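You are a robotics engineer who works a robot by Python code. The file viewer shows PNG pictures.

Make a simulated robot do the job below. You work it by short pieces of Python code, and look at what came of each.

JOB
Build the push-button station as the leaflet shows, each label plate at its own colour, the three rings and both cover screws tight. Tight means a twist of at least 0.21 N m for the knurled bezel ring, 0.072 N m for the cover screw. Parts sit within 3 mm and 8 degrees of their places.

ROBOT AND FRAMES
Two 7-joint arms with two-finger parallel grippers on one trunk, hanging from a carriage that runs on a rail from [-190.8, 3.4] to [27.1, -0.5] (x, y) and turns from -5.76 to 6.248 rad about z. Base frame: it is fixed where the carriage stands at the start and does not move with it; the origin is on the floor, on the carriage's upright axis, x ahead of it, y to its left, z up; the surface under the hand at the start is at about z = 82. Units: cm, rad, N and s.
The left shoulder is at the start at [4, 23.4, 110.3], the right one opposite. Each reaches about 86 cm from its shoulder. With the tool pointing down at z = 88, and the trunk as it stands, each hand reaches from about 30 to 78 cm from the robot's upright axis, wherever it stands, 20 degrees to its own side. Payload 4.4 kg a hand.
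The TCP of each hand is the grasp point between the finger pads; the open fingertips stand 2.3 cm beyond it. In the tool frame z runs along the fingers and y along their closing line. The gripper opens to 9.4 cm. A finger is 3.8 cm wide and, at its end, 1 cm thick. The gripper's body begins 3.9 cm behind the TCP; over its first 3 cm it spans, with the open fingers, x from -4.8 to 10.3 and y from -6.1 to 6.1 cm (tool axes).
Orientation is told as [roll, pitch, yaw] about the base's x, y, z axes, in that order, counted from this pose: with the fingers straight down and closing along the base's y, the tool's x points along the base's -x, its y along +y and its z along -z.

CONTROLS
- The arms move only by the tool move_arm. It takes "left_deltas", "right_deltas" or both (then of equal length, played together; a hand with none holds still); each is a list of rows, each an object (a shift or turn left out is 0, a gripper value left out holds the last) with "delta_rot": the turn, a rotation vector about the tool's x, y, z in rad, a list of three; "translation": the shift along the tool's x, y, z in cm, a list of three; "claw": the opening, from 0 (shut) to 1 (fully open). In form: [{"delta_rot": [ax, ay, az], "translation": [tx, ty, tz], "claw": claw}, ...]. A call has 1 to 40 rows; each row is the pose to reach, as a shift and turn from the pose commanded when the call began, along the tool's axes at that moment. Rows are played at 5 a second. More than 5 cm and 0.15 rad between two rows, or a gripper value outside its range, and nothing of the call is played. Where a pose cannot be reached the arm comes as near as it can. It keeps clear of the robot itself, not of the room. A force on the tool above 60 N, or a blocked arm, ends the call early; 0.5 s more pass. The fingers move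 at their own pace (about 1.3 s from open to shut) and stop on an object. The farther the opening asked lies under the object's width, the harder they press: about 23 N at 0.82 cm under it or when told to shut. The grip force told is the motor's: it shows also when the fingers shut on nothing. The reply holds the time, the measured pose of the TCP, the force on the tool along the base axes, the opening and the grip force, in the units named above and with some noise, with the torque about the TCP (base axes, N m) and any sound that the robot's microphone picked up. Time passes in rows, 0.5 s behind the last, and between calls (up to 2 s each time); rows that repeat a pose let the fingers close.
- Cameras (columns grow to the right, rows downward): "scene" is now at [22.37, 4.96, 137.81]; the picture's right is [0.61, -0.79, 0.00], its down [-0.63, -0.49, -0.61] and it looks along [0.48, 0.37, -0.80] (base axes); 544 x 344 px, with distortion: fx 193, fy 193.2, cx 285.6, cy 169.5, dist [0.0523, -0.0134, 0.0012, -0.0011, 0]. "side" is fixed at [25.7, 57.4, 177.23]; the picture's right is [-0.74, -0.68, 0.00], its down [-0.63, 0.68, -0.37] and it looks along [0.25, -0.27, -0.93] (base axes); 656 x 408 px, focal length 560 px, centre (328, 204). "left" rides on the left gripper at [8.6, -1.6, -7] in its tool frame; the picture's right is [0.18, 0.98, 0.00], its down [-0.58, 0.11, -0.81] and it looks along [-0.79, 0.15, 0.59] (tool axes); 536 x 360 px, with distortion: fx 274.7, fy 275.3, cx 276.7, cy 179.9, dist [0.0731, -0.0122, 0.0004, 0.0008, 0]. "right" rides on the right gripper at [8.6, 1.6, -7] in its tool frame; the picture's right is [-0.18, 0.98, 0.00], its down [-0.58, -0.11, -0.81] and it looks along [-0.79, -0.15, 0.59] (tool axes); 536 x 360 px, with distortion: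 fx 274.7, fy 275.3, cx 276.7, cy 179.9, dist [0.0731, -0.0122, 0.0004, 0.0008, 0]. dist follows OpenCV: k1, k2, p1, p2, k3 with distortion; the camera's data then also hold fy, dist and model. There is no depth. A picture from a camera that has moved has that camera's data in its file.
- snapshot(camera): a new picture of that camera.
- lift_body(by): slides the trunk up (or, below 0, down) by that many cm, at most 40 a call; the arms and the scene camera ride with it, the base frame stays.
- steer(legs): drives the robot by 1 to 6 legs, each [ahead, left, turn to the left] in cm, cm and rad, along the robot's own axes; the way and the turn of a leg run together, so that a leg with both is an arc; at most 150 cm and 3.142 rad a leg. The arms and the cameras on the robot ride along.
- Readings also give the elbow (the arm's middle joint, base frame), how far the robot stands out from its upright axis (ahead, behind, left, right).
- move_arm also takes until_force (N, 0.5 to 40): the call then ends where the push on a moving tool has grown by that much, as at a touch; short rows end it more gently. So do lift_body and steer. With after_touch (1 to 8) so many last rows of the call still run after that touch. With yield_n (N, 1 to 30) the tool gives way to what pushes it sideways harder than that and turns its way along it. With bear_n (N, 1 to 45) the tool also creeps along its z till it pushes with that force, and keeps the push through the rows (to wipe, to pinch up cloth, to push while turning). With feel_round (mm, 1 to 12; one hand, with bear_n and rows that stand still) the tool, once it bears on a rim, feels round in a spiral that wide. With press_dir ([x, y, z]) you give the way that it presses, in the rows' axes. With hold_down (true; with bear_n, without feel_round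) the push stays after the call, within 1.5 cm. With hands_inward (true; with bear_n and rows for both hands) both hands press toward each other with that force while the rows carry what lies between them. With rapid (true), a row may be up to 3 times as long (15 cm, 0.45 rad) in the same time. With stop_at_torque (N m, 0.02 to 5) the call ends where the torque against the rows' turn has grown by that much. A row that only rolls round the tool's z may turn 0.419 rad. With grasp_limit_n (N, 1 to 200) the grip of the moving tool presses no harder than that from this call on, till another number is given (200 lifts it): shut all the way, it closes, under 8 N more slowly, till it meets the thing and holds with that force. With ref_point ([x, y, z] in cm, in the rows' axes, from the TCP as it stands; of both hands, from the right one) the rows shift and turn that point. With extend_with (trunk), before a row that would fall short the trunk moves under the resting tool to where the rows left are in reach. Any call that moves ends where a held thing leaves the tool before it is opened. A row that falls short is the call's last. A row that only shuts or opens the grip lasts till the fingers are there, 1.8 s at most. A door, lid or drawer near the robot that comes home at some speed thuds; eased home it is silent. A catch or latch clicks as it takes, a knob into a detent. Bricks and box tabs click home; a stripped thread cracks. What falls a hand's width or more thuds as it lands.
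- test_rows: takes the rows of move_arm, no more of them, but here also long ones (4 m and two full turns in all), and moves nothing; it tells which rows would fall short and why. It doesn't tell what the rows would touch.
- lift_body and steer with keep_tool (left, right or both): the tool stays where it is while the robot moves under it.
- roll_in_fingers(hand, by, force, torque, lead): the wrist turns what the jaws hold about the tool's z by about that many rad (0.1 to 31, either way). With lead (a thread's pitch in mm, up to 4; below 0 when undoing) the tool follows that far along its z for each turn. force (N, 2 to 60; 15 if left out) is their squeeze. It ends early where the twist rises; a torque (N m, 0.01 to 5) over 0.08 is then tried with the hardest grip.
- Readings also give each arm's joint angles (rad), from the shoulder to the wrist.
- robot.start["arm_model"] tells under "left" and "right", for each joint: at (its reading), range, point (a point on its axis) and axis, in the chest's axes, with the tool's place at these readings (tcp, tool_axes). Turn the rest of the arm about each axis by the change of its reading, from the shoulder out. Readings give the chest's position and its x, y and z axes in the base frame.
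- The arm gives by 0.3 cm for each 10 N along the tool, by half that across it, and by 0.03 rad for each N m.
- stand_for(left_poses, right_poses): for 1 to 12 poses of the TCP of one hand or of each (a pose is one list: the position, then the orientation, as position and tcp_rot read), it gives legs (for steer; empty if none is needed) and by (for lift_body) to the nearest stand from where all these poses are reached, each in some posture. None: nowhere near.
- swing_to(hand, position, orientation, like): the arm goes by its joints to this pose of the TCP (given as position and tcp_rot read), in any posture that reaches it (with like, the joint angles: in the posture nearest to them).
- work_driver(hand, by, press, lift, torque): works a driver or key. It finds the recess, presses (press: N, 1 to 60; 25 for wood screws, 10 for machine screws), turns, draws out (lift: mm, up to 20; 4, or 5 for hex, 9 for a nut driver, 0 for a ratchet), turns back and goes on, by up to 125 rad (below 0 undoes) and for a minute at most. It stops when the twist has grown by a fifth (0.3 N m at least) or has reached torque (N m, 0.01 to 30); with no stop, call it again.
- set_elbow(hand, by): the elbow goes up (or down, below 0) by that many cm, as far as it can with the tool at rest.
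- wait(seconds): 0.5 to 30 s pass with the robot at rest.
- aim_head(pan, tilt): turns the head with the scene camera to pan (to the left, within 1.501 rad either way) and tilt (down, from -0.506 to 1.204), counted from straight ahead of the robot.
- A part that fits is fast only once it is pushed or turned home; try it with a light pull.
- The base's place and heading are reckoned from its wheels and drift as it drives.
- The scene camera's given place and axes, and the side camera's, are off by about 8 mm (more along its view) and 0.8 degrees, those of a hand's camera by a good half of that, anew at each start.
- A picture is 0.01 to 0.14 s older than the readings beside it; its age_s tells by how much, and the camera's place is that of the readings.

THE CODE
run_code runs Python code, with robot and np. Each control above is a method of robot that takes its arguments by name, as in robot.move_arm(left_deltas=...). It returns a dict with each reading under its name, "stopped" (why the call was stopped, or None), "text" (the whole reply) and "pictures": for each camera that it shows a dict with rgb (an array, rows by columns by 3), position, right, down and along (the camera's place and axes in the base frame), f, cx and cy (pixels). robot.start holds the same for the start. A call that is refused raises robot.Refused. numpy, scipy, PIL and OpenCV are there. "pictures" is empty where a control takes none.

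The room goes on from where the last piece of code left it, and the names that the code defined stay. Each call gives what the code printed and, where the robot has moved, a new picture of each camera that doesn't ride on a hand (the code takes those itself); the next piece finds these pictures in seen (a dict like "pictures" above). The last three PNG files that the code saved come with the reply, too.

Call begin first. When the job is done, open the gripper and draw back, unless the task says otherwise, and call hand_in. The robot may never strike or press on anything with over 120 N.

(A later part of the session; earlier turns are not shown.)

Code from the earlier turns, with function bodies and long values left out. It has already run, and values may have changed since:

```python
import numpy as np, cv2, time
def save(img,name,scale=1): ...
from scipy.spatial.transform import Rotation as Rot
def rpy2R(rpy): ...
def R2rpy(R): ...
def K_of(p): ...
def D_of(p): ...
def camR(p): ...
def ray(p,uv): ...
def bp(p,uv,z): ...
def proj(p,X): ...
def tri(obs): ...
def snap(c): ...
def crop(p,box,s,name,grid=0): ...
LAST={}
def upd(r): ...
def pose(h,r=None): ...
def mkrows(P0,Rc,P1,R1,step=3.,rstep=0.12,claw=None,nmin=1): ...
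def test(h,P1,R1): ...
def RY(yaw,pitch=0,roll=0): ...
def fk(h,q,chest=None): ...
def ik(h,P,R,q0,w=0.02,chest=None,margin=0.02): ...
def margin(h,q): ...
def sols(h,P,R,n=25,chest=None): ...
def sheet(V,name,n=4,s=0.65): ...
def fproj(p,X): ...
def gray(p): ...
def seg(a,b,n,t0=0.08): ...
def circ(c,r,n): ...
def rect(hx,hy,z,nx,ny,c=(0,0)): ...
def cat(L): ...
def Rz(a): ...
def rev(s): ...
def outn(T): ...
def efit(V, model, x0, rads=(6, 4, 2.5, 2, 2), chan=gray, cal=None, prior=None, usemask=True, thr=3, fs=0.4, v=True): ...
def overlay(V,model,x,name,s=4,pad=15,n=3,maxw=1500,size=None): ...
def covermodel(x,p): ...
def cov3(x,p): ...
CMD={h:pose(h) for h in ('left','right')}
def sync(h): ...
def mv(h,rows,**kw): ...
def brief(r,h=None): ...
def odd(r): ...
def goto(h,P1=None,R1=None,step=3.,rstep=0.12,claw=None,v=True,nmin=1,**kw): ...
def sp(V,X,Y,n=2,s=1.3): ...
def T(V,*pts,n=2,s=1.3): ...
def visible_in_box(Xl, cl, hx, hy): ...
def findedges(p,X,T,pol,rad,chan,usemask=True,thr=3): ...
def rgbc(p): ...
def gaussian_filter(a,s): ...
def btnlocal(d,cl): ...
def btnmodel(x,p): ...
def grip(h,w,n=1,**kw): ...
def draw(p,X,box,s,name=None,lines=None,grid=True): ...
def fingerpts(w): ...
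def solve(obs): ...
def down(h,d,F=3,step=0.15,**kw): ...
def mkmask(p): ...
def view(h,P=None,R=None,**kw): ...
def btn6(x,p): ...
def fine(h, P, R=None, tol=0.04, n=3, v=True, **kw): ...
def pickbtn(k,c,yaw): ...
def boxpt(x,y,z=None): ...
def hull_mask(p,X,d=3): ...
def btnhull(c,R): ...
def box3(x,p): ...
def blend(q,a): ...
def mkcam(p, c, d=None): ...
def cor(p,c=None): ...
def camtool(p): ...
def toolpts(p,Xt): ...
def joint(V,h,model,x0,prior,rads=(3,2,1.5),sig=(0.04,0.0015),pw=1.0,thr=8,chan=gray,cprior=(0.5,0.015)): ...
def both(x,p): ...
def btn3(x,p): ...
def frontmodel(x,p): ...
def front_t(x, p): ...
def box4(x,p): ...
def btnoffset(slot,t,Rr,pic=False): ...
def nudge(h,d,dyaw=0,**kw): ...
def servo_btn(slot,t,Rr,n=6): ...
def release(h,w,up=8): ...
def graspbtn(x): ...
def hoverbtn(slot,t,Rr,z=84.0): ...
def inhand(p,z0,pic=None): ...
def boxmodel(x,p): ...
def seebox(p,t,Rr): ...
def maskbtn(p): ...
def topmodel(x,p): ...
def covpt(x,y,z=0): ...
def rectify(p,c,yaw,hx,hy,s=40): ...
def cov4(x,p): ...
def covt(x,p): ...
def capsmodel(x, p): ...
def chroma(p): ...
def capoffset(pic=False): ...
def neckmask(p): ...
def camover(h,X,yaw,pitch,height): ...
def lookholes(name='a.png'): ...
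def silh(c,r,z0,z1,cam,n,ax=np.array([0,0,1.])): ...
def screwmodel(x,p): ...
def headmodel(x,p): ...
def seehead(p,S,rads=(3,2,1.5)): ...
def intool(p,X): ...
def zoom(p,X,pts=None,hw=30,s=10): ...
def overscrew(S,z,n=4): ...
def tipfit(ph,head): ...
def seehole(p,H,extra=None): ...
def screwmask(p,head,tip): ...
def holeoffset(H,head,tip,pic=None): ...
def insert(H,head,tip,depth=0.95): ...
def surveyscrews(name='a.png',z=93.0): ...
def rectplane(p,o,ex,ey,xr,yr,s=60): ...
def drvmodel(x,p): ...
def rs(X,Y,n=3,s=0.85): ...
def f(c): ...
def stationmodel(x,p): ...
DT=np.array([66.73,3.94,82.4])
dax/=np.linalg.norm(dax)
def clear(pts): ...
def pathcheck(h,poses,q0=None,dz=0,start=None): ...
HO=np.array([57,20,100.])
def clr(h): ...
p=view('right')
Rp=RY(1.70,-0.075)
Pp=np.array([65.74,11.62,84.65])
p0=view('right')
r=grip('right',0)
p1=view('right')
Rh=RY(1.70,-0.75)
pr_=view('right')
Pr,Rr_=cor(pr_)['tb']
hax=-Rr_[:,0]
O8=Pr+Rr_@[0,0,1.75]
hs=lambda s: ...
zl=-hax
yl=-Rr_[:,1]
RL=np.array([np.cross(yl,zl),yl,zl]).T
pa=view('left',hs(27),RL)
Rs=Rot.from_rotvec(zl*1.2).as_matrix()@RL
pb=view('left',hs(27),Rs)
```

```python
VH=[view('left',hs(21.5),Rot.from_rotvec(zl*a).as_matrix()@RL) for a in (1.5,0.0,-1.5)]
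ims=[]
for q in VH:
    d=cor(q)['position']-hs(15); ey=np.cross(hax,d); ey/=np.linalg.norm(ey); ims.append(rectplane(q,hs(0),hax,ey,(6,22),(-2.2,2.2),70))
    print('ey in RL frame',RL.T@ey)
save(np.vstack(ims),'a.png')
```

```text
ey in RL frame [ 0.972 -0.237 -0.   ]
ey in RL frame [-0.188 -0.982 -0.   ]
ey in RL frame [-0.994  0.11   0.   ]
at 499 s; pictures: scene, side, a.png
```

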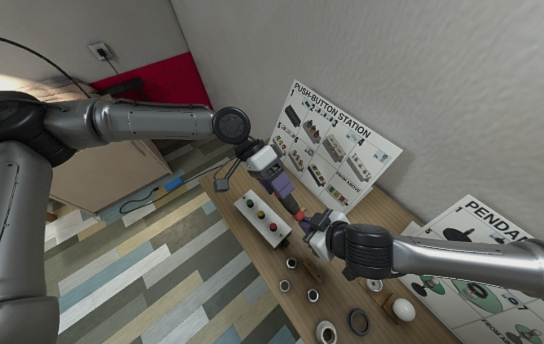

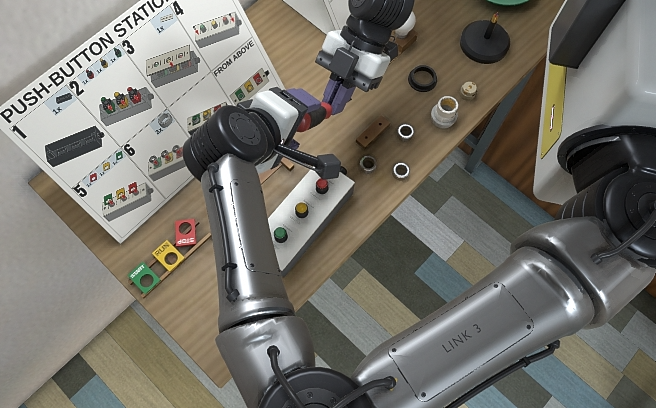

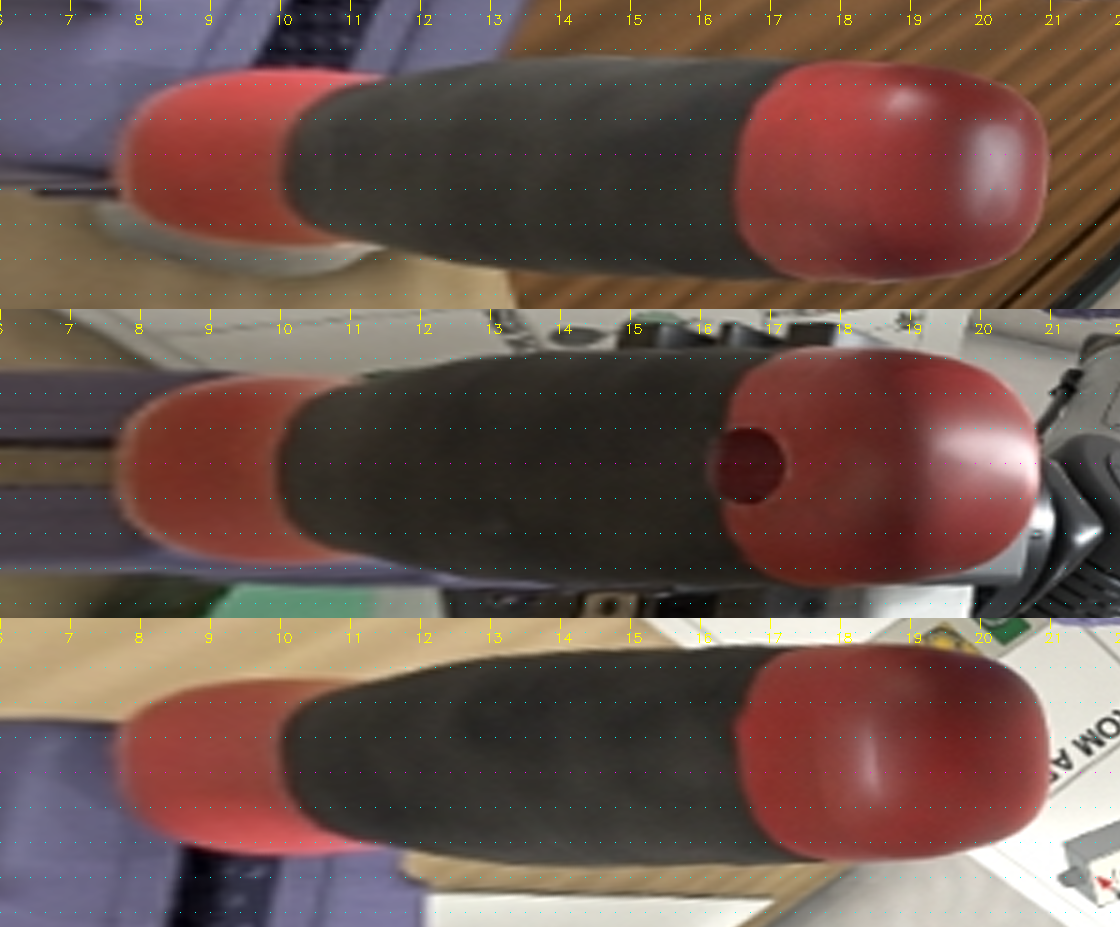

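```python
hax2=hax+0.026*RL[:,0]; hax2/=np.linalg.norm(hax2)
zl2=-hax2; xl2=np.cross(RL[:,1],zl2); xl2/=np.linalg.norm(xl2); RL2=np.array([xl2,np.cross(zl2,xl2),zl2]).T
PL=hs(17.2)+0.24*RL[:,0]-0.06*RL[:,1]
goto('left',PL+4.5*hax2,RL2,claw=5.4/9.4,v=False)
r=goto('left',PL,RL2,step=0.6,until_force=3); fine('left',PL,RL2,n=2)
p=view('left'); 
d=cor(p)['position']-PL; ey=np.cross(hax2,d); ey/=np.linalg.norm(ey); a=rectplane(p,PL-17.2*hax2,hax2,ey,(6,22),(-2.2,2.2),70)
r=grip('left',0); brief(r)
p=view('left'); HANDOVER={'left':cor(p)['tb'],'right':cor(view('right'))['tb'],'ql':LAST['left_joint angles'],'qr':LAST['right_joint angles']}
save(np.vstack([a,rectplane(p,PL-17.2*hax2,hax2,ey,(6,22),(-2.2,2.2),70)]),'a.png')
```

```text
left [55.95, 28.22, 105.05] [-0.004, -0.843, -1.431] F [0.4, 0.0, 0.1] T [0.01, -0.05, -0.03] w 5.39 g 0.0
left [55.86, 28.03, 104.92] [-0.005, -0.842, -1.439] F [-0.3, -0.1, 0.3] T [0.0, -0.02, -0.01] w 5.39 g 0.1
left [55.9, 28.04, 104.9] [-0.009, -0.844, -1.433] F [0.2, -1.1, -0.5] T [0.01, -0.04, -0.01] w 3.3 g 23.4
right [56.95, 20.04, 100.03] [0.004, -0.749, 1.705] F [-1.0, 0.0, -0.7] T [-0.03, -0.07, 0.08] w 0.52 g 22.7
at 508 s; pictures: scene, side, a.png
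```

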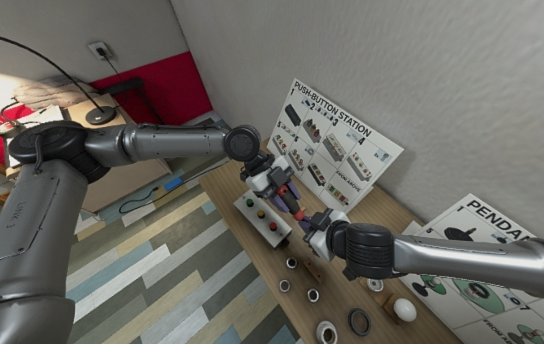

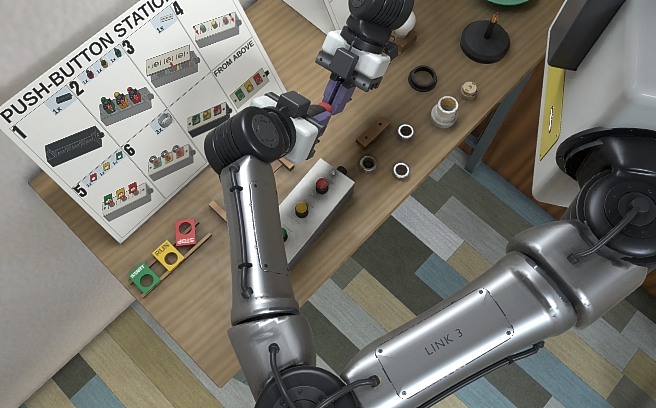

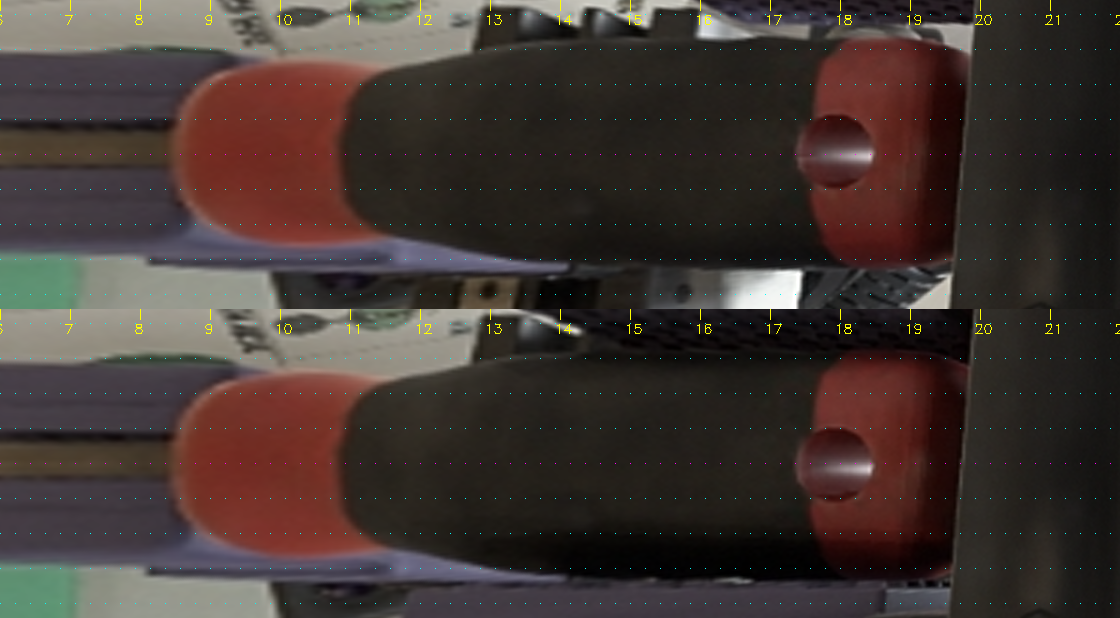

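```python
r=grip('right',4.0); brief(r)
goto('right',CMD['right'][0]-7*Rh[:,2],step=1.2,v=False); clr('right')
grip('right',9.4)
S1=np.array([52.10,25.69,87.81]); S2=np.array([50.625,43.43,87.71])
# swing the driver upright about a point near its tip
tipw=PL-17.2*hax2; print(tipw)
tip1=np.array([54,24,97.])
goto('left',tip1+17.2*hax2,RL2,step=1.5,v=False)
for s in (1/3,2/3,1):
    Rk=RY(-1.43+0.4*s,-0.843*(1-s)); goto('left',tip1-17.2*Rk[:,2],Rk,step=1.5,rstep=0.08,v=False)
clr('left')
pathcheck('right',[([56,13,93],RY(1.7,-0.7))])
```

```text
left [55.89, 28.03, 104.88] [-0.009, -0.842, -1.433] F [-0.2, 0.0, 0.4] T [0.02, 0.02, 0.02] w 3.3 g 23.0
right [56.95, 20.04, 100.03] [0.005, -0.751, 1.694] F [0.0, 0.4, 0.4] T [-0.02, -0.03, 0.0] w 4.03 g 0.0
right q [1.698, 0.691, -1.855, 2.423, -2.194, 0.764, -2.316] elbow [76.53, -22.37, 124.19] clear [ 9. 11. 14. 19.]
[57.627 15.377 93.627]
left q [1.902, 0.51, -1.653, 2.145, 1.859, -1.484, 0.059] elbow [36.58, 52.01, 132.42] clear [31. 34. 61. 32.]
[56 13 93] err 0.0 margin 0.14 [ 1.38  0.69 -1.96  2.37 -2.58  0.8  -2.28] elbow [ 76. -23. 114.] clear [ 3. 11. 14.  7.]
at 517 s; pictures: scene, side
```

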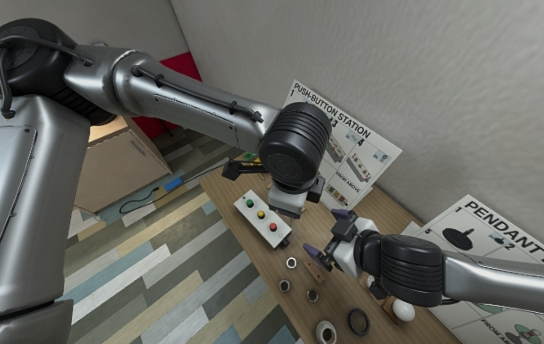

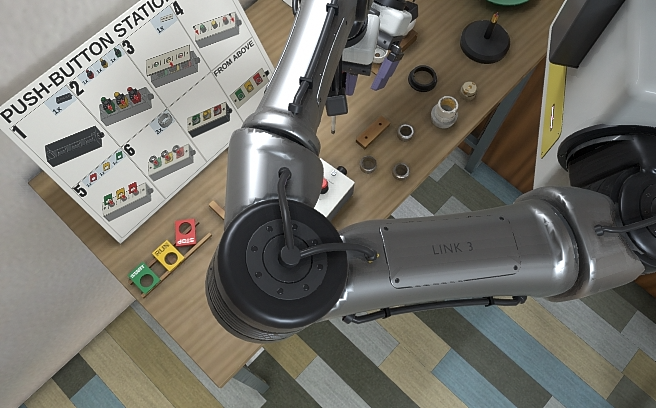

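```python
r=upd(robot.set_elbow(hand='right',by=4)); sync('right'); clr('right')
OBS=([54.5,14,93.5],RY(1.72,-0.58))
goto('right',[56,14,99],RY(1.72,-0.65),step=1.5,v=False); clr('right')
goto('right',*OBS,step=1.2,until_force=4); clr('right')
TV=[]
for yaw in (-1.5,-0.7,0.1,0.9):
    goto('left',S1+[0,0,17.2+2.2],RY(yaw),step=1.5,v=False); pl=view('left'); TV.append((pl,view('right')))
save(np.hstack([zoom(b,S1+[0,0,1.4],[toolpts(a,[0,0,17.2]),S1],35,5) for a,b in TV]),'a.png')
save(np.hstack([np.rot90(TV[-1][1]['rgb'],2)[100:],np.rot90(TV[-1][0]['rgb'],2)[100:]]),'b.png',1.3); clr('left')
```

```text
right q [1.808, 0.649, -2.009, 2.417, -2.286, 0.663, -2.197] elbow [76.15, -21.54, 127.76] clear [13. 11. 15. 18.]
right q [1.679, 0.602, -2.061, 2.416, -2.398, 0.759, -2.187] elbow [76.69, -19.29, 123.65] clear [ 9. 11. 17. 13.]
right [54.46, 13.99, 93.61] [-0.002, -0.575, 1.721] F [-0.6, -0.2, -0.4] T [-0.02, -0.02, -0.02] w 9.37 g 0.1
right q [1.56, 0.529, -2.105, 2.36, -2.487, 0.817, -2.155] elbow [76.59, -16.65, 120.08] clear [ 6. 11. 20.  9.]
left q [1.852, 0.562, -1.815, 2.241, 1.703, -1.354, 2.014] elbow [35.32, 52.96, 130.05] clear [29. 36. 63. 25.]
at 533 s; pictures: scene, side, a.png, b.png
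```

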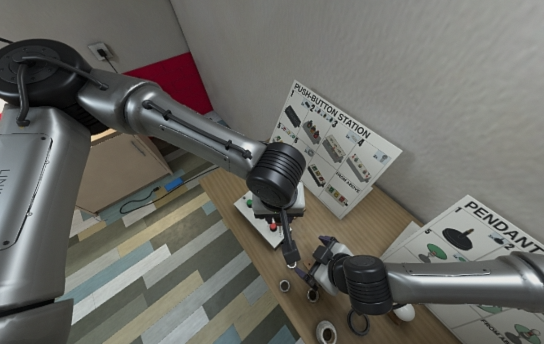

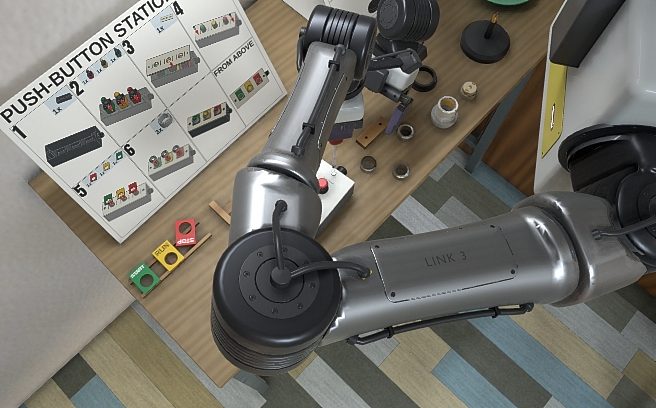

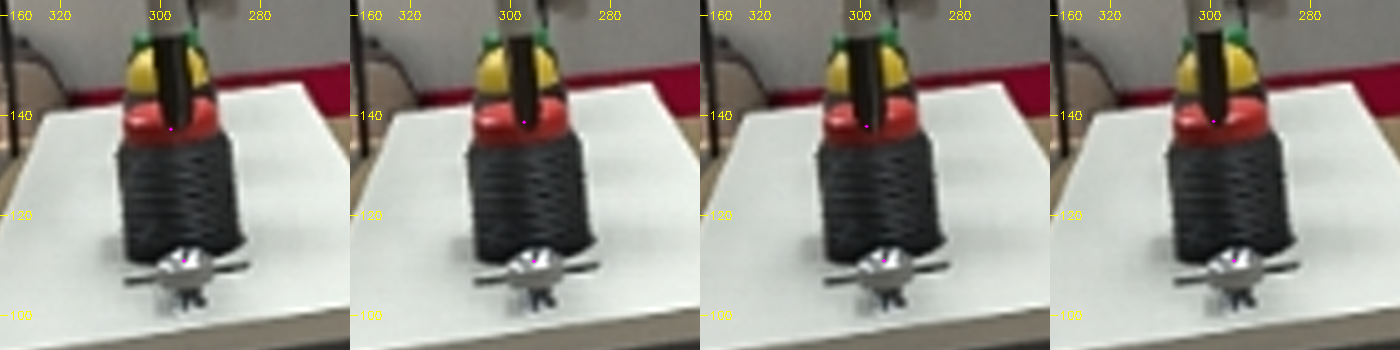

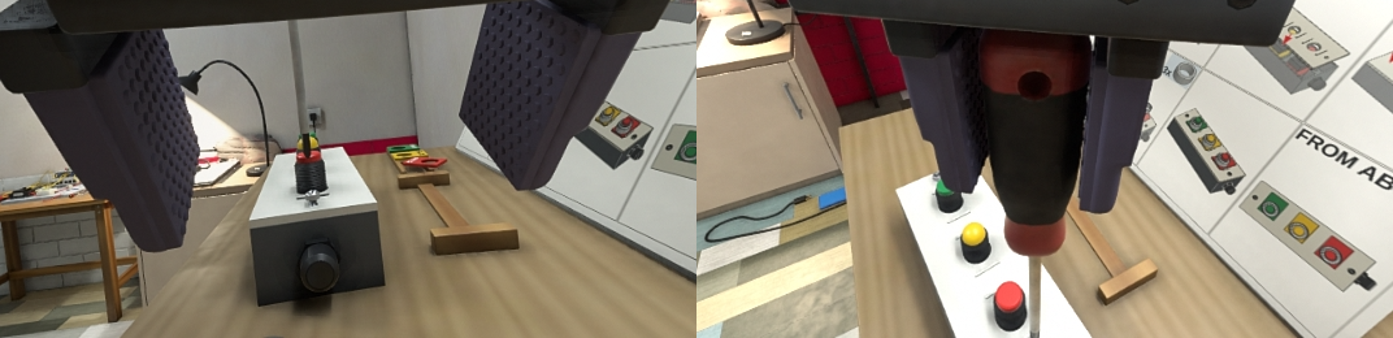

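```python
LT=17.23
def overhead(S,yaw=0.3,h=0.55):
    R=RY(yaw); P=S+[0,0,LT+h]
    goto('left',P,R,step=0.8,until_force=4,v=False); fine('left',P,R,n=3,tol=0.07)
overhead(S1)
a=view('right')
r=upd(robot.work_driver(hand='left',by=10,press=10,lift=4,torque=0.11)); sync('left'); print(r['text'])
b=view('right')
save(np.hstack([zoom(q,S1+[0,0,0.3],None,30,8) for q in (a,b)]),'a.png')
```

```text
left [52.09, 25.64, 105.63] [0.0, 0.0, 0.301] F [-0.3, 0.0, -0.9] T [-0.01, 0.01, 0.02] w 3.3 g 22.8
t: 580.0
left_position: [51.98, 25.71, 104.92]
left_tcp_rot: [-0.008, -0.001, -2.065]
left_wrist_force: [0.4, -0.4, -0.3]
left_ft_torque: [-0.02, -0.04, 0.0]
left_gripper_width: 3.3
left_grasp_force: 23.4
left_joint angles: [1.6, 0.586, -1.593, 2.244, 1.592, -1.555, -0.925]
left_elbow: [35.52, 53.87, 121.6]
right_position: [54.59, 13.98, 93.68]
right_tcp_rot: [-0.002, -0.575, 1.721]
right_wrist_force: [-0.7, 0.6, -0.6]
right_ft_torque: [-0.01, -0.02, 0.04]
right_gripper_width: 9.37
right_grasp_force: 0.0
right_joint angles: [1.59, 0.531, -2.096, 2.374, -2.454, 0.817, -2.157]
right_elbow: [76.57, -16.62, 120.16]
trunk travel left (down, up): [-50.7, 26.3]
robot x, y, heading: [24.06, -0.31, 0.514]
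stands out: [46.4, 9.4, 47.9, 47.8]
chest position: [24.02, -0.49, 120.78]
chest axes: [[0.8689, 0.495, 0.0001], [-0.495, 0.8689, -0.0001], [-0.0001, 0.0001, 1.0]]
head pan, tilt: [0.351, 0.998]
stops so far: 1
turned: 9.983
at 581 s; pictures: scene, side, a.png
```

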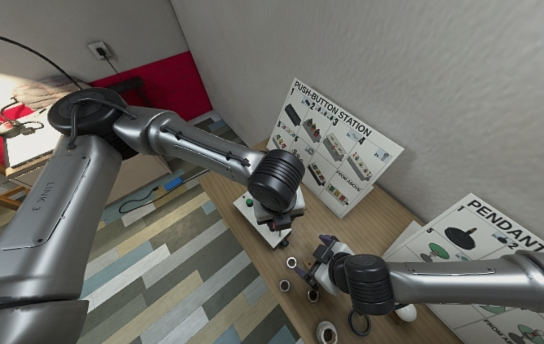

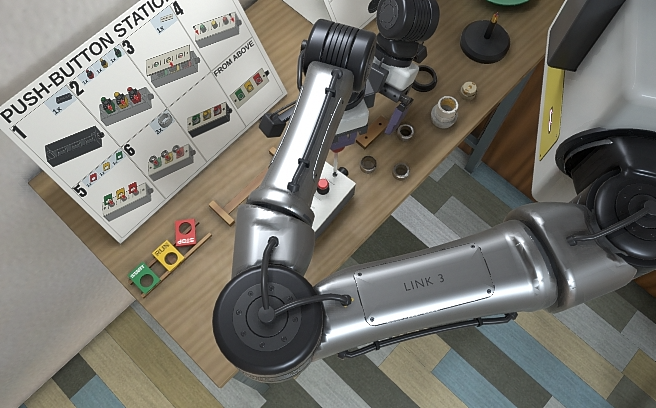

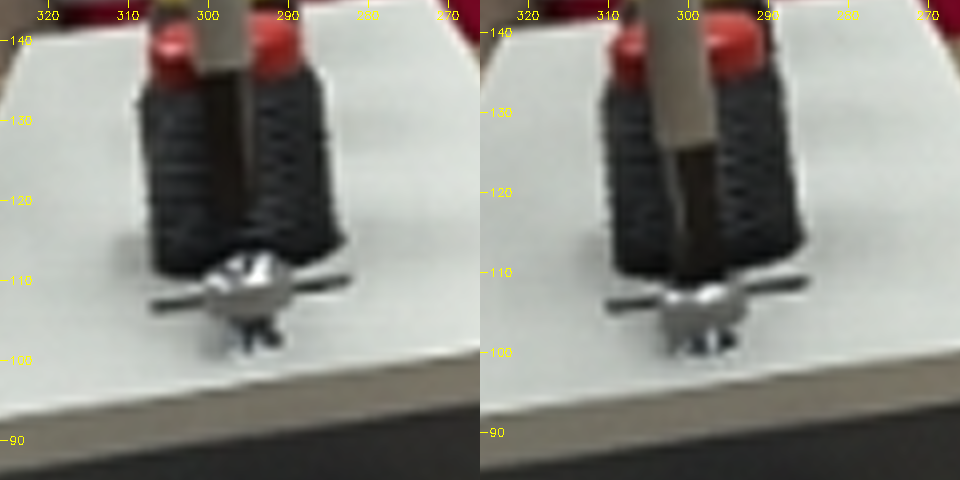

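```python
def info(r): 
    brief(r,'left')
P=pose('left')[0]; goto('left',P+[0,0,0.5],RY(-2.06),step=0.3,v=False)
r=upd(robot.work_driver(hand='left',by=40,press=10,lift=4,torque=0.11)); sync('left'); info(r); print(r['t'])
b=view('right')
save(zoom(b,S1+[0,0,0.0],None,30,8),'a.png')
```

```text
left [51.66, 25.53, 105.27] [-0.006, -0.001, 2.908] F [0.8, 0.8, -0.4] T [0.01, 0.0, 0.0] w 3.28 g 23.0
  stopped: None | ['turned: 9.355']
632.2
at 633 s; pictures: scene, side, a.png
```

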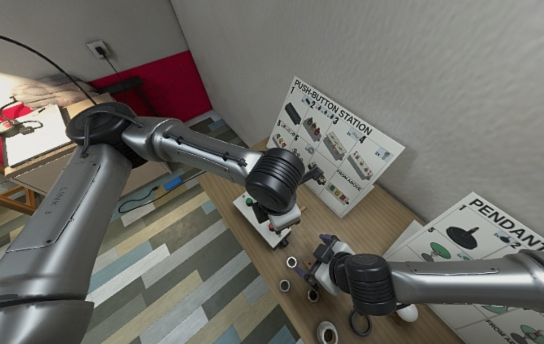

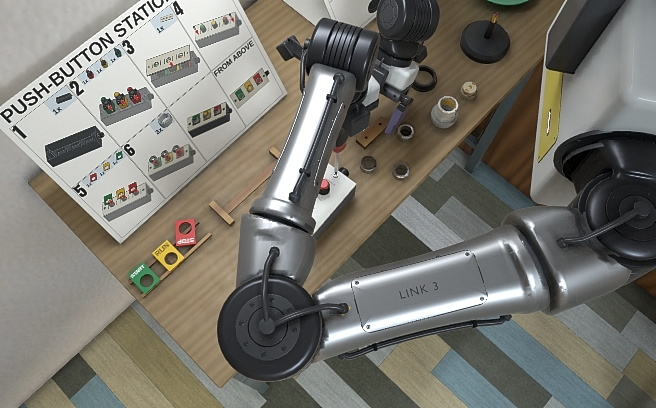

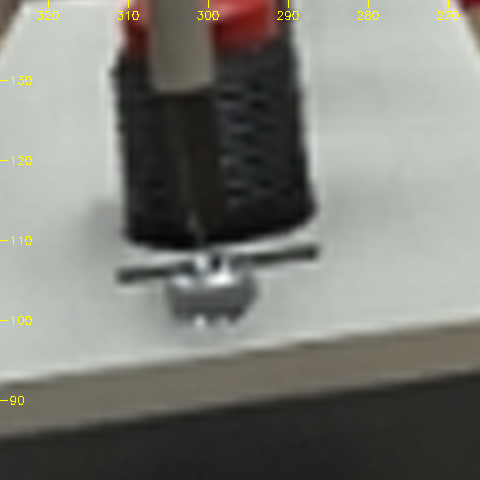

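```python
ST=np.array([51.354,34.552,0.083]); ZC=86.97
def stpt(x,y,z=0): return Rz(ST[2])@np.array([x,y,z])+[ST[0],ST[1],ZC]
def st3(x,p): return stationmodel([x[0],x[1],x[2],ZC,1.1],p)
def drvmask(pl,p):
    return hull_mask(p,toolpts(pl,np.vstack([circ([0,0,z],0.35,8)[0] for z in (6,LT)])),2)|hull_mask(p,toolpts(pl,np.vstack([circ([0,0,z],1.75,12)[0] for z in (-3,7)])),2)
def findstation(v=True):
    global ST
    pl=view('left'); pr=view('right'); V=[]
    for p in (pl,pr): q=dict(p); q['mask']=p['mask']|drvmask(pl,p); V.append(q)
    x=efit(V,st3,ST,rads=(6,4,2.5,1.5),thr=8,prior=[.5,.5,.05],v=v)
    print('station',x,'moved',x-ST)
    if np.abs(x-ST).max()<0.8: ST=x
    return pl,pr
goto('left',pose('left')[0]+[0,0,0.5],RY(1.3),v=False,step=0.3)
pl,pr=findstation(); print(stpt(0,-8.9))
overlay([pl,pr],st3,ST,'a.png',n=2,maxw=1100)
```

```text
left [51.48, 25.57, 105.32] [-0.006, 0.0, 2.124] F [0.0, -0.7, -0.7] T [0.02, 0.01, -0.01] w 3.28 g 23.2
  stopped: None | ['left hand out of reach, approached as far as the arm can: row 8 (row 8: joint 7 at its end (1 is at the shoulder); short by 0.1 cm and 0.14 rad)']
n [72, 96] med [0.27, 0.21]
station [51.104 34.443  0.065] moved [-0.25  -0.109 -0.018]
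[51.686 25.562 86.97 ]
at 636 s; pictures: scene, side, a.png
```

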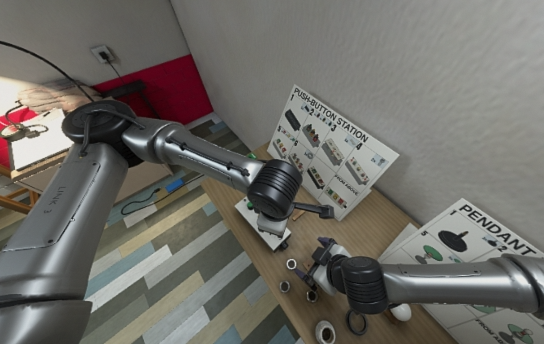

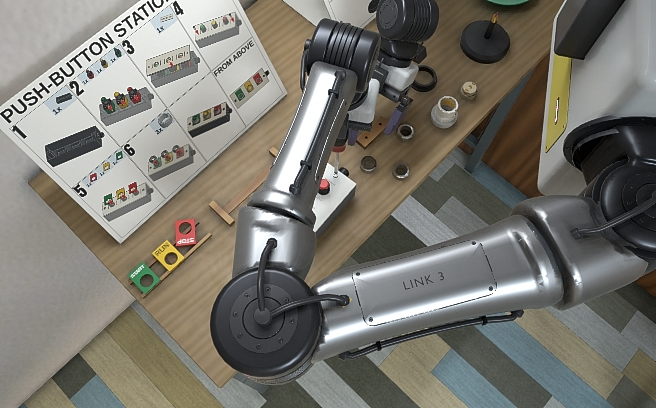

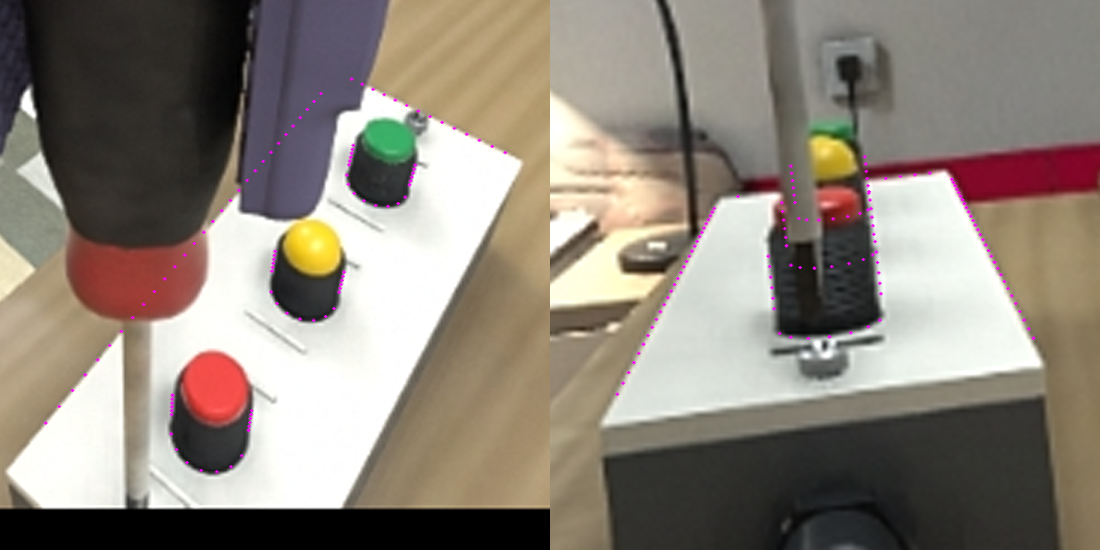

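```python
def turnto(h,yaw,P=None,pitch=0,**kw):
    j7=LAST[h+'_joint angles'][6]; y0=R2rpy(CMD[h][1])[2]; sg=1 if h=='left' else -1
    d=(yaw-y0+np.pi)%(2*np.pi)-np.pi; d=min([d-2*np.pi,d,d+2*np.pi],key=lambda a:abs(j7+sg*a))
    n=int(abs(d)//2.5)+1; P0=CMD[h][0]; P=P0 if P is None else np.array(P,float)
    for i in range(1,n+1): r=goto(h,P0+(P-P0)*i/n,RY(y0+d*i/n,pitch*i/n),v=False,**kw)
    return r
nudge('left',[0,0,0.4]); turnto('left',0.9)
S=stpt(0,-8.9,0.6); overhead(S,0.9,0.5)
pl=view('left'); a=view('right')
r=upd(robot.work_driver(hand='left',by=40,press=10,lift=4,torque=0.11)); sync('left'); info(r)
b=view('right')
save(np.hstack([zoom(a,S,[toolpts(pl,[0,0,LT]),S],25,8),zoom(b,S,None,25,8)]),'a.png')
```

```text
left [51.64, 25.55, 105.35] [-0.002, 0.001, 0.903] F [0.0, 0.8, -1.7] T [-0.02, 0.0, -0.02] w 3.28 g 22.8
left [51.44, 25.49, 104.48] [-0.012, 0.009, -2.749] F [1.1, 0.3, -0.2] T [0.01, -0.03, -0.01] w 3.28 g 23.2
  stopped: the twist has grown | ['turned: 10.21', 'stopped: the twist has grown']
at 692 s; pictures: scene, side, a.png
```

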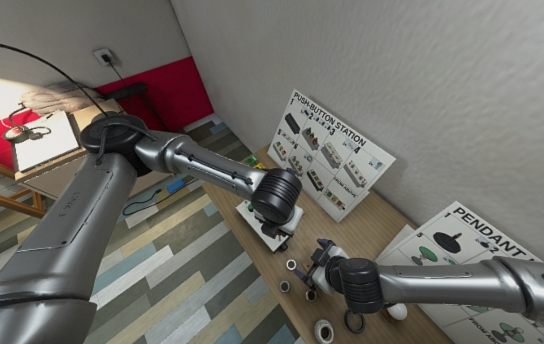

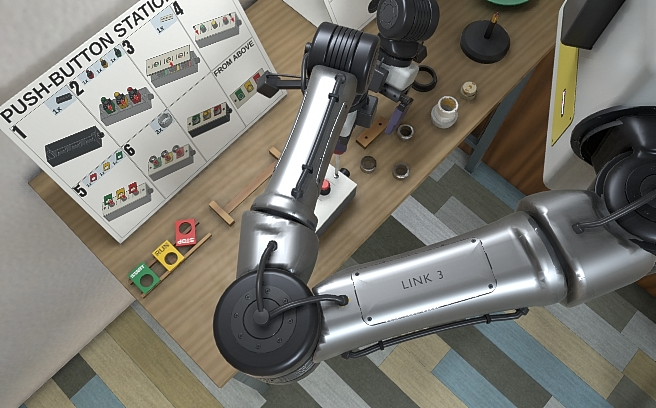

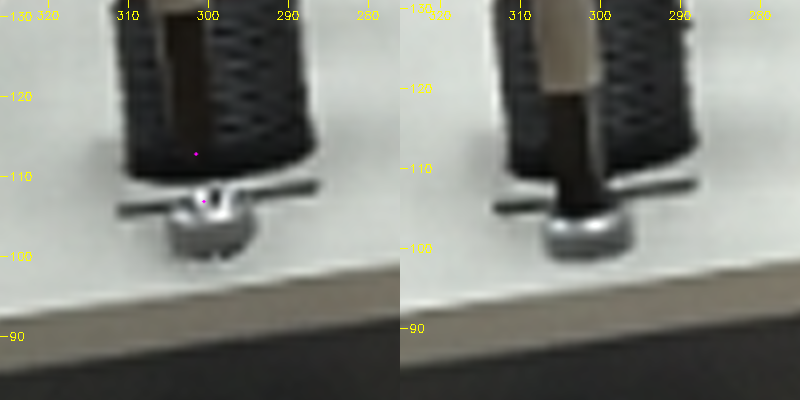

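```python
def ft(h,n=8):
    A=[]
    for i in range(n):
        r=upd(robot.wait(seconds=0.5)); A.append(r[h+'_wrist_force']+r[h+'_ft_torque'])
    return np.mean(A,0),np.std(A,0)
m0,s0=ft('left',12); print('rest',m0,s0)
r=mv('left',[{'translation':[0,0,0]}]*10,bear_n=10,hold_down=True); brief(r,'left')
m,s=ft('left',8); print('pressed',m)
```

```text
rest [ 0.367  0.233 -0.008  0.024 -0.031  0.002] [0.32  0.626 0.405 0.025 0.018 0.023]
left [51.76, 25.5, 104.49] [-0.008, -0.005, -2.747] F [-0.6, 0.2, 9.8] T [0.01, 0.19, 0.0] w 3.28 g 22.8
pressed [-1.025  0.25  10.037  0.005  0.167  0.015]
at 704 s; pictures: scene, side
```

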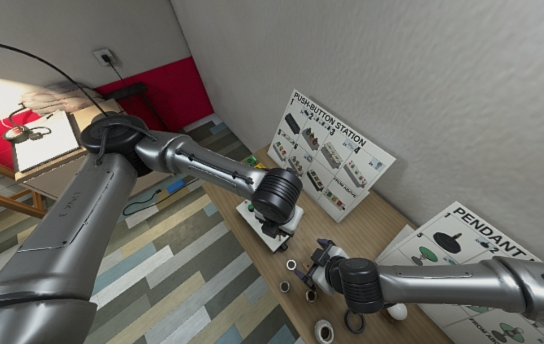

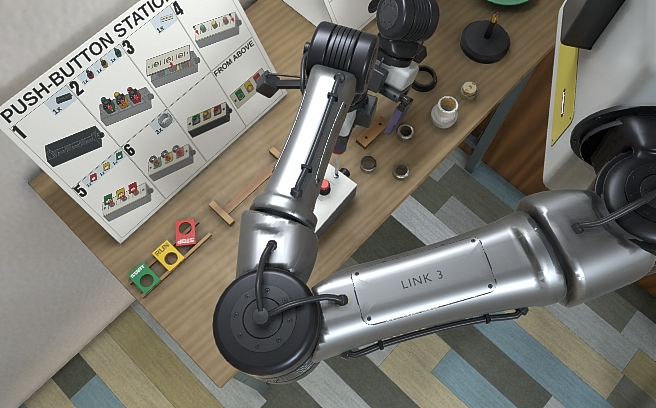

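```python
def torqueup(h,target,press,step=0.04,nmax=14,n=10,base=0):
    tot=0
    for i in range(nmax):
        rows=[{'delta_rot':[0,0,step*k/2]} for k in (1,2,2)]
        r=mv(h,rows,bear_n=press,hold_down=True); tot+=step
        m,s=ft(h,n); print(round(tot,2),'Tz',round(m[5]-base,3),'F',m[:3].round(1),'z',LAST[h+'_position'][2],'yaw',LAST[h+'_tcp_rot'][2],r['stopped'] or '')
        if odd(r): brief(r,h); break
        if m[5]-base>=target: break
    return m[5]-base
torqueup('left',0.1,10)
b=view('right'); save(zoom(b,S,None,40,6),'a.png')
```

```text
0.04 Tz 0.033 F [-0.4  0.3  9.9] z 104.49 yaw -2.787 
0.08 Tz 0.1 F [-0.5  0.1  9.6] z 104.47 yaw -2.828 
0.12 Tz 0.095 F [-0.9  0.   9.8] z 104.44 yaw -2.866 
0.16 Tz 0.105 F [-0.7  0.3 10.1] z 104.42 yaw -2.907
at 728 s; pictures: scene, side, a.png
```

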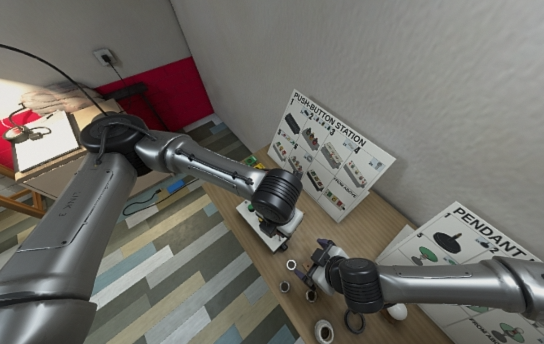

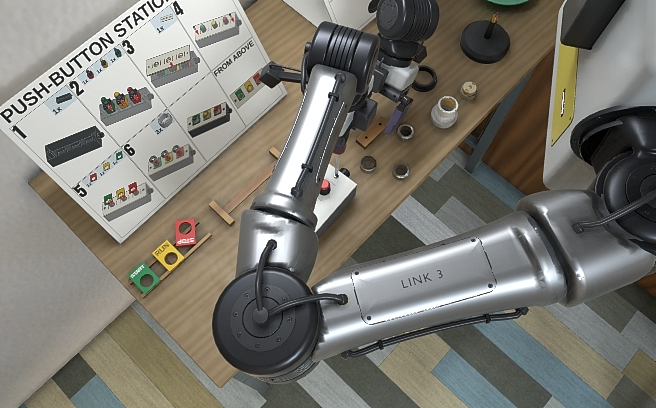

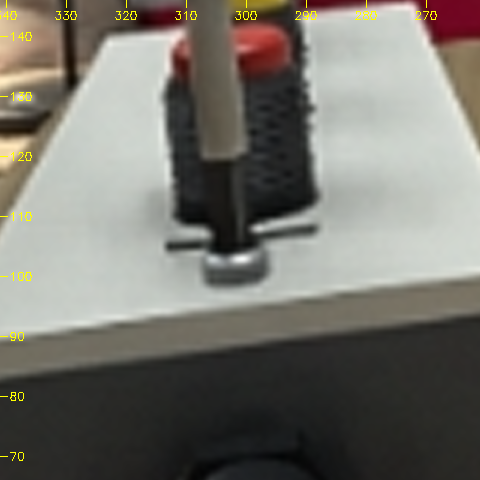

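```python
torqueup('left',0.118,10,step=0.05,nmax=5,n=14)
m,s=ft('left',20); print(m)
b=view('right'); save(zoom(b,S,None,40,6),'a.png')
```

```text
0.05 Tz 0.106 F [0.1 0.3 9.5] z 104.42 yaw -2.954 
0.1 Tz 0.106 F [-0.4  0.3  9.6] z 104.43 yaw -3.003 
0.15 Tz 0.111 F [0.1 0.1 9.4] z 104.55 yaw -3.056 
0.2 Tz 0.113 F [0.1 0.  9.6] z 104.31 yaw -3.104 
0.25 Tz 0.123 F [-0.1 -0.1  9.5] z 104.42 yaw 3.127 
[-0.12  -0.13   9.475 -0.017  0.003  0.105]
at 779 s; pictures: scene, side, a.png
```

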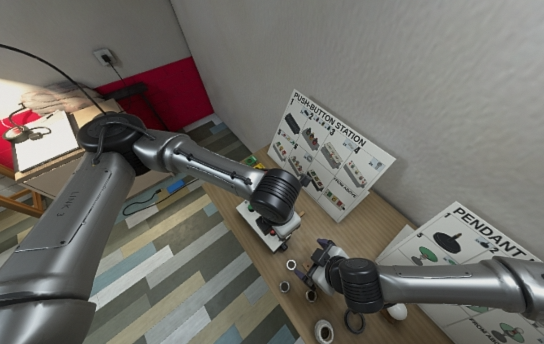

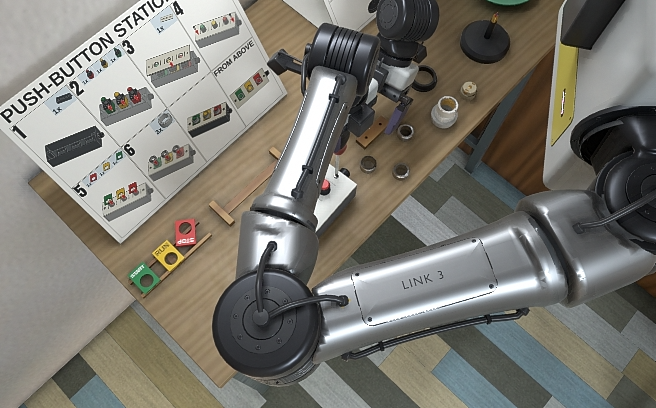

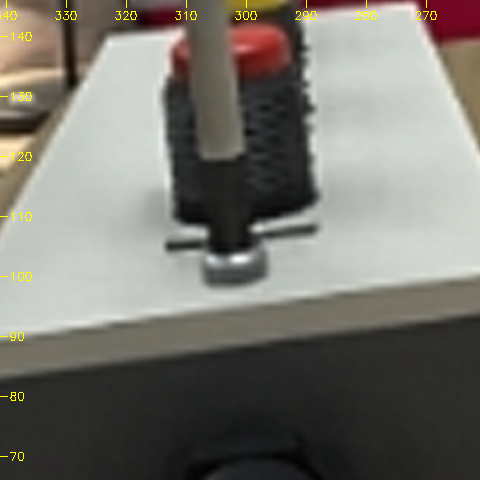

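```python
mv('left',[{'delta_rot':[0,0,-0.03]}]); sync('left'); nudge('left',[0,0,0.9],step=0.25); nudge('left',[0,0,3.2],step=1); brief(LAST,'left')
turnto('left',-1.5,stpt(0,8.9,LT+4.5),step=1.5); clr('left')
pl,pr=findstation()
S=stpt(0,8.9,0.76); print(S,S2); overhead(S,-1.5,0.55)
pl=view('left'); draw(pl,[toolpts(pl,[0,0,LT]),S],(220,0,330,60),8,'a.png');
```

```text
left [51.61, 25.45, 108.09] [-0.008, -0.002, -3.129] F [0.2, 0.0, 0.2] T [0.02, -0.03, 0.03] w 3.28 g 23.0
left q [1.457, 0.981, -1.445, 2.094, 1.532, -1.632, -0.906] elbow [21.56, 59.1, 123.02] clear [31. 38. 71. 26.]
n [32, 98] med [0.22, 0.24]
station [51.021 34.703  0.052] moved [-0.084  0.26  -0.014]
[50.562 43.592 87.73 ] [50.625 43.43  87.71 ]
left [50.66, 43.53, 105.45] [-0.003, 0.002, -1.499] F [0.4, 0.0, -0.9] T [0.0, 0.02, -0.03] w 3.28 g 23.2
at 789 s; pictures: scene, side, a.png
```

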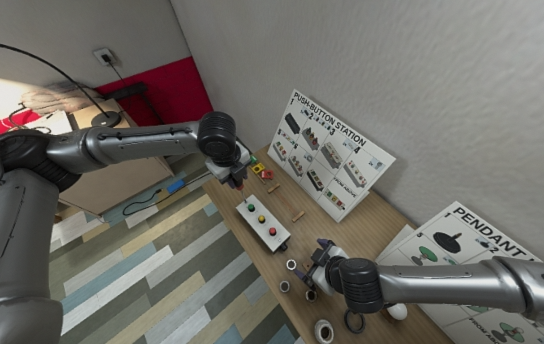

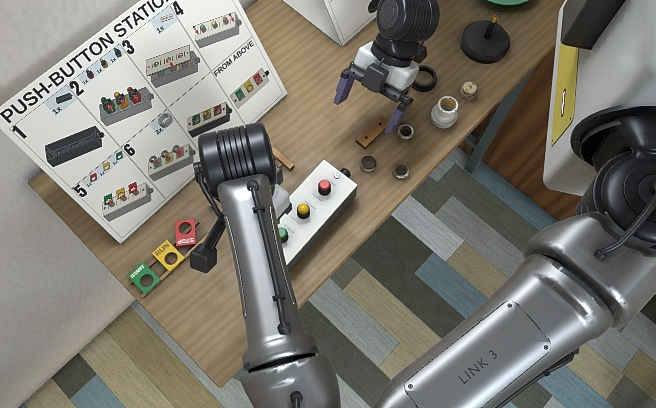

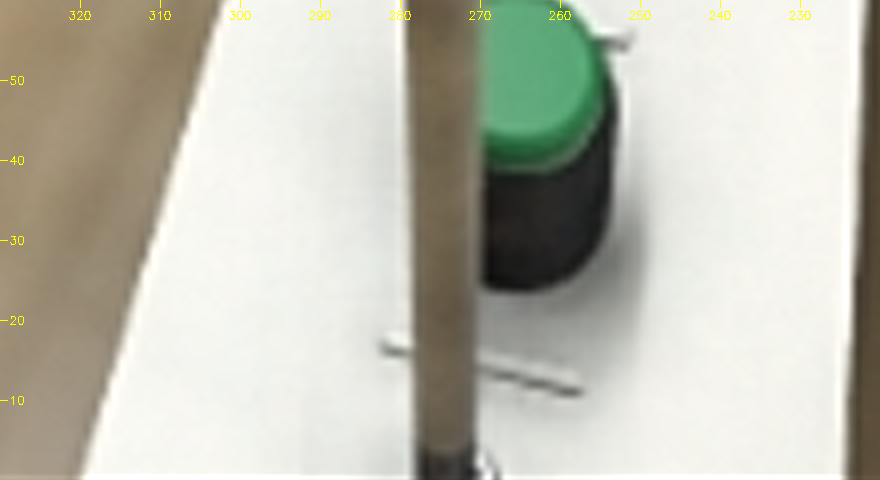

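```python
def leftviews(yaws):
    V=[]
    for y in yaws:
        turnto('left',y); pl=view('left'); q=dict(pl); q['mask']=pl['mask']|drvmask(pl,pl); V.append(q)
    return V
nudge('left',[0,0,0.3])
V=leftviews([-1.5,-0.8,0.0])
x=efit(V,st3,ST,rads=(5,3,2,1.5),thr=8); print(x); ST=x; S=stpt(0,8.9,0.76); print(S)
for q in V: print(efit([q],st3,ST,rads=(2,1.5),thr=8,v=False,prior=[.5,.5,.01]))
overlay(V,st3,ST,'a.png',n=3,maxw=1300)
```

```text
n [30, 88, 24] med [0.47, 0.36, 1.12]
[51.053 34.479  0.056]
[50.553 43.365 87.73 ]
[50.961 34.615  0.047]
[51.093 34.43   0.048]
[51.17  34.517  0.049]
at 795 s; pictures: scene, side, a.png
```

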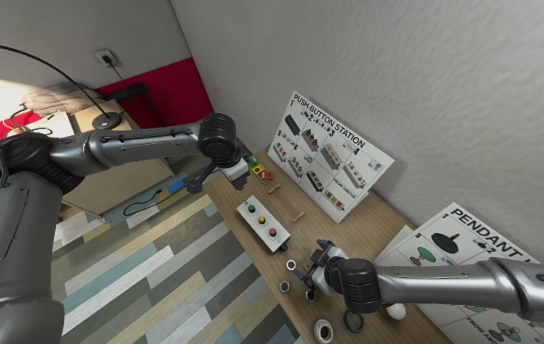

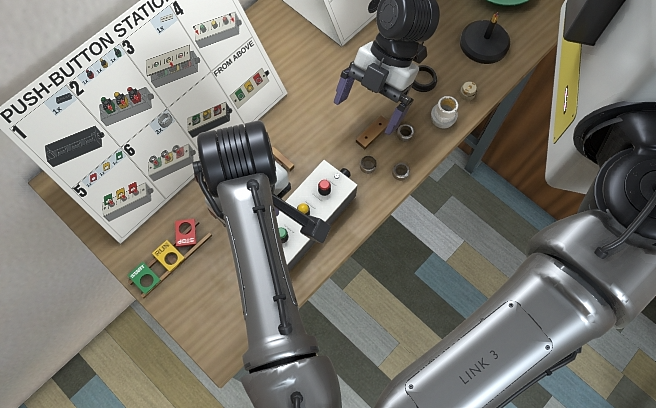

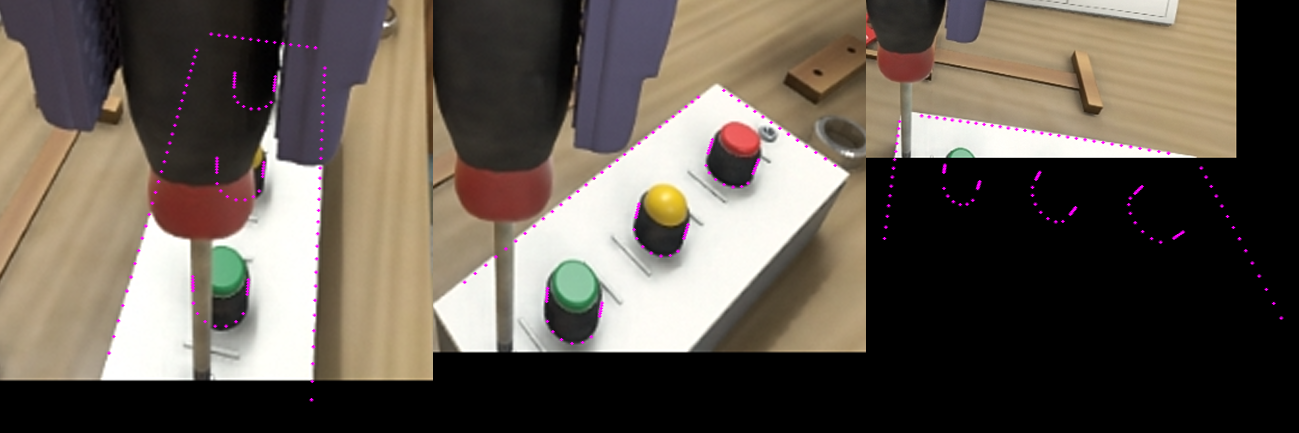

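```python
ST=np.array([51.07,34.5,0.05]); S=stpt(0,8.9,0.76)
overhead(S,0.0,0.5)
r=upd(robot.work_driver(hand='left',by=40,press=10,lift=4,torque=0.11)); sync('left'); info(r); print(r['t'],r['left_joint angles'])
sc=snap('scene'); uv=fproj(sc,S).round(); sd=snap('side')
pr=view('right'); save(np.hstack([draw(sc,None,(uv[0]-25,uv[1]-25,uv[0]+25,uv[1]+25),8),zoom(pr,S,None,25,8)]),'a.png')
```

```text
left [50.37, 43.45, 105.52] [0.0, 0.001, -0.003] F [-0.5, -0.1, -0.1] T [0.01, 0.02, 0.02] w 3.28 g 22.8
left [50.4, 43.37, 105.32] [0.003, -0.004, -2.766] F [-0.3, -0.2, -1.3] T [0.01, 0.01, 0.03] w 3.29 g 23.1
  stopped: None | ['turned: 14.469']
854.0 [1.216, 0.96, -1.264, 2.089, 1.407, -1.681, -2.194]
at 855 s; pictures: scene, side, a.png
```

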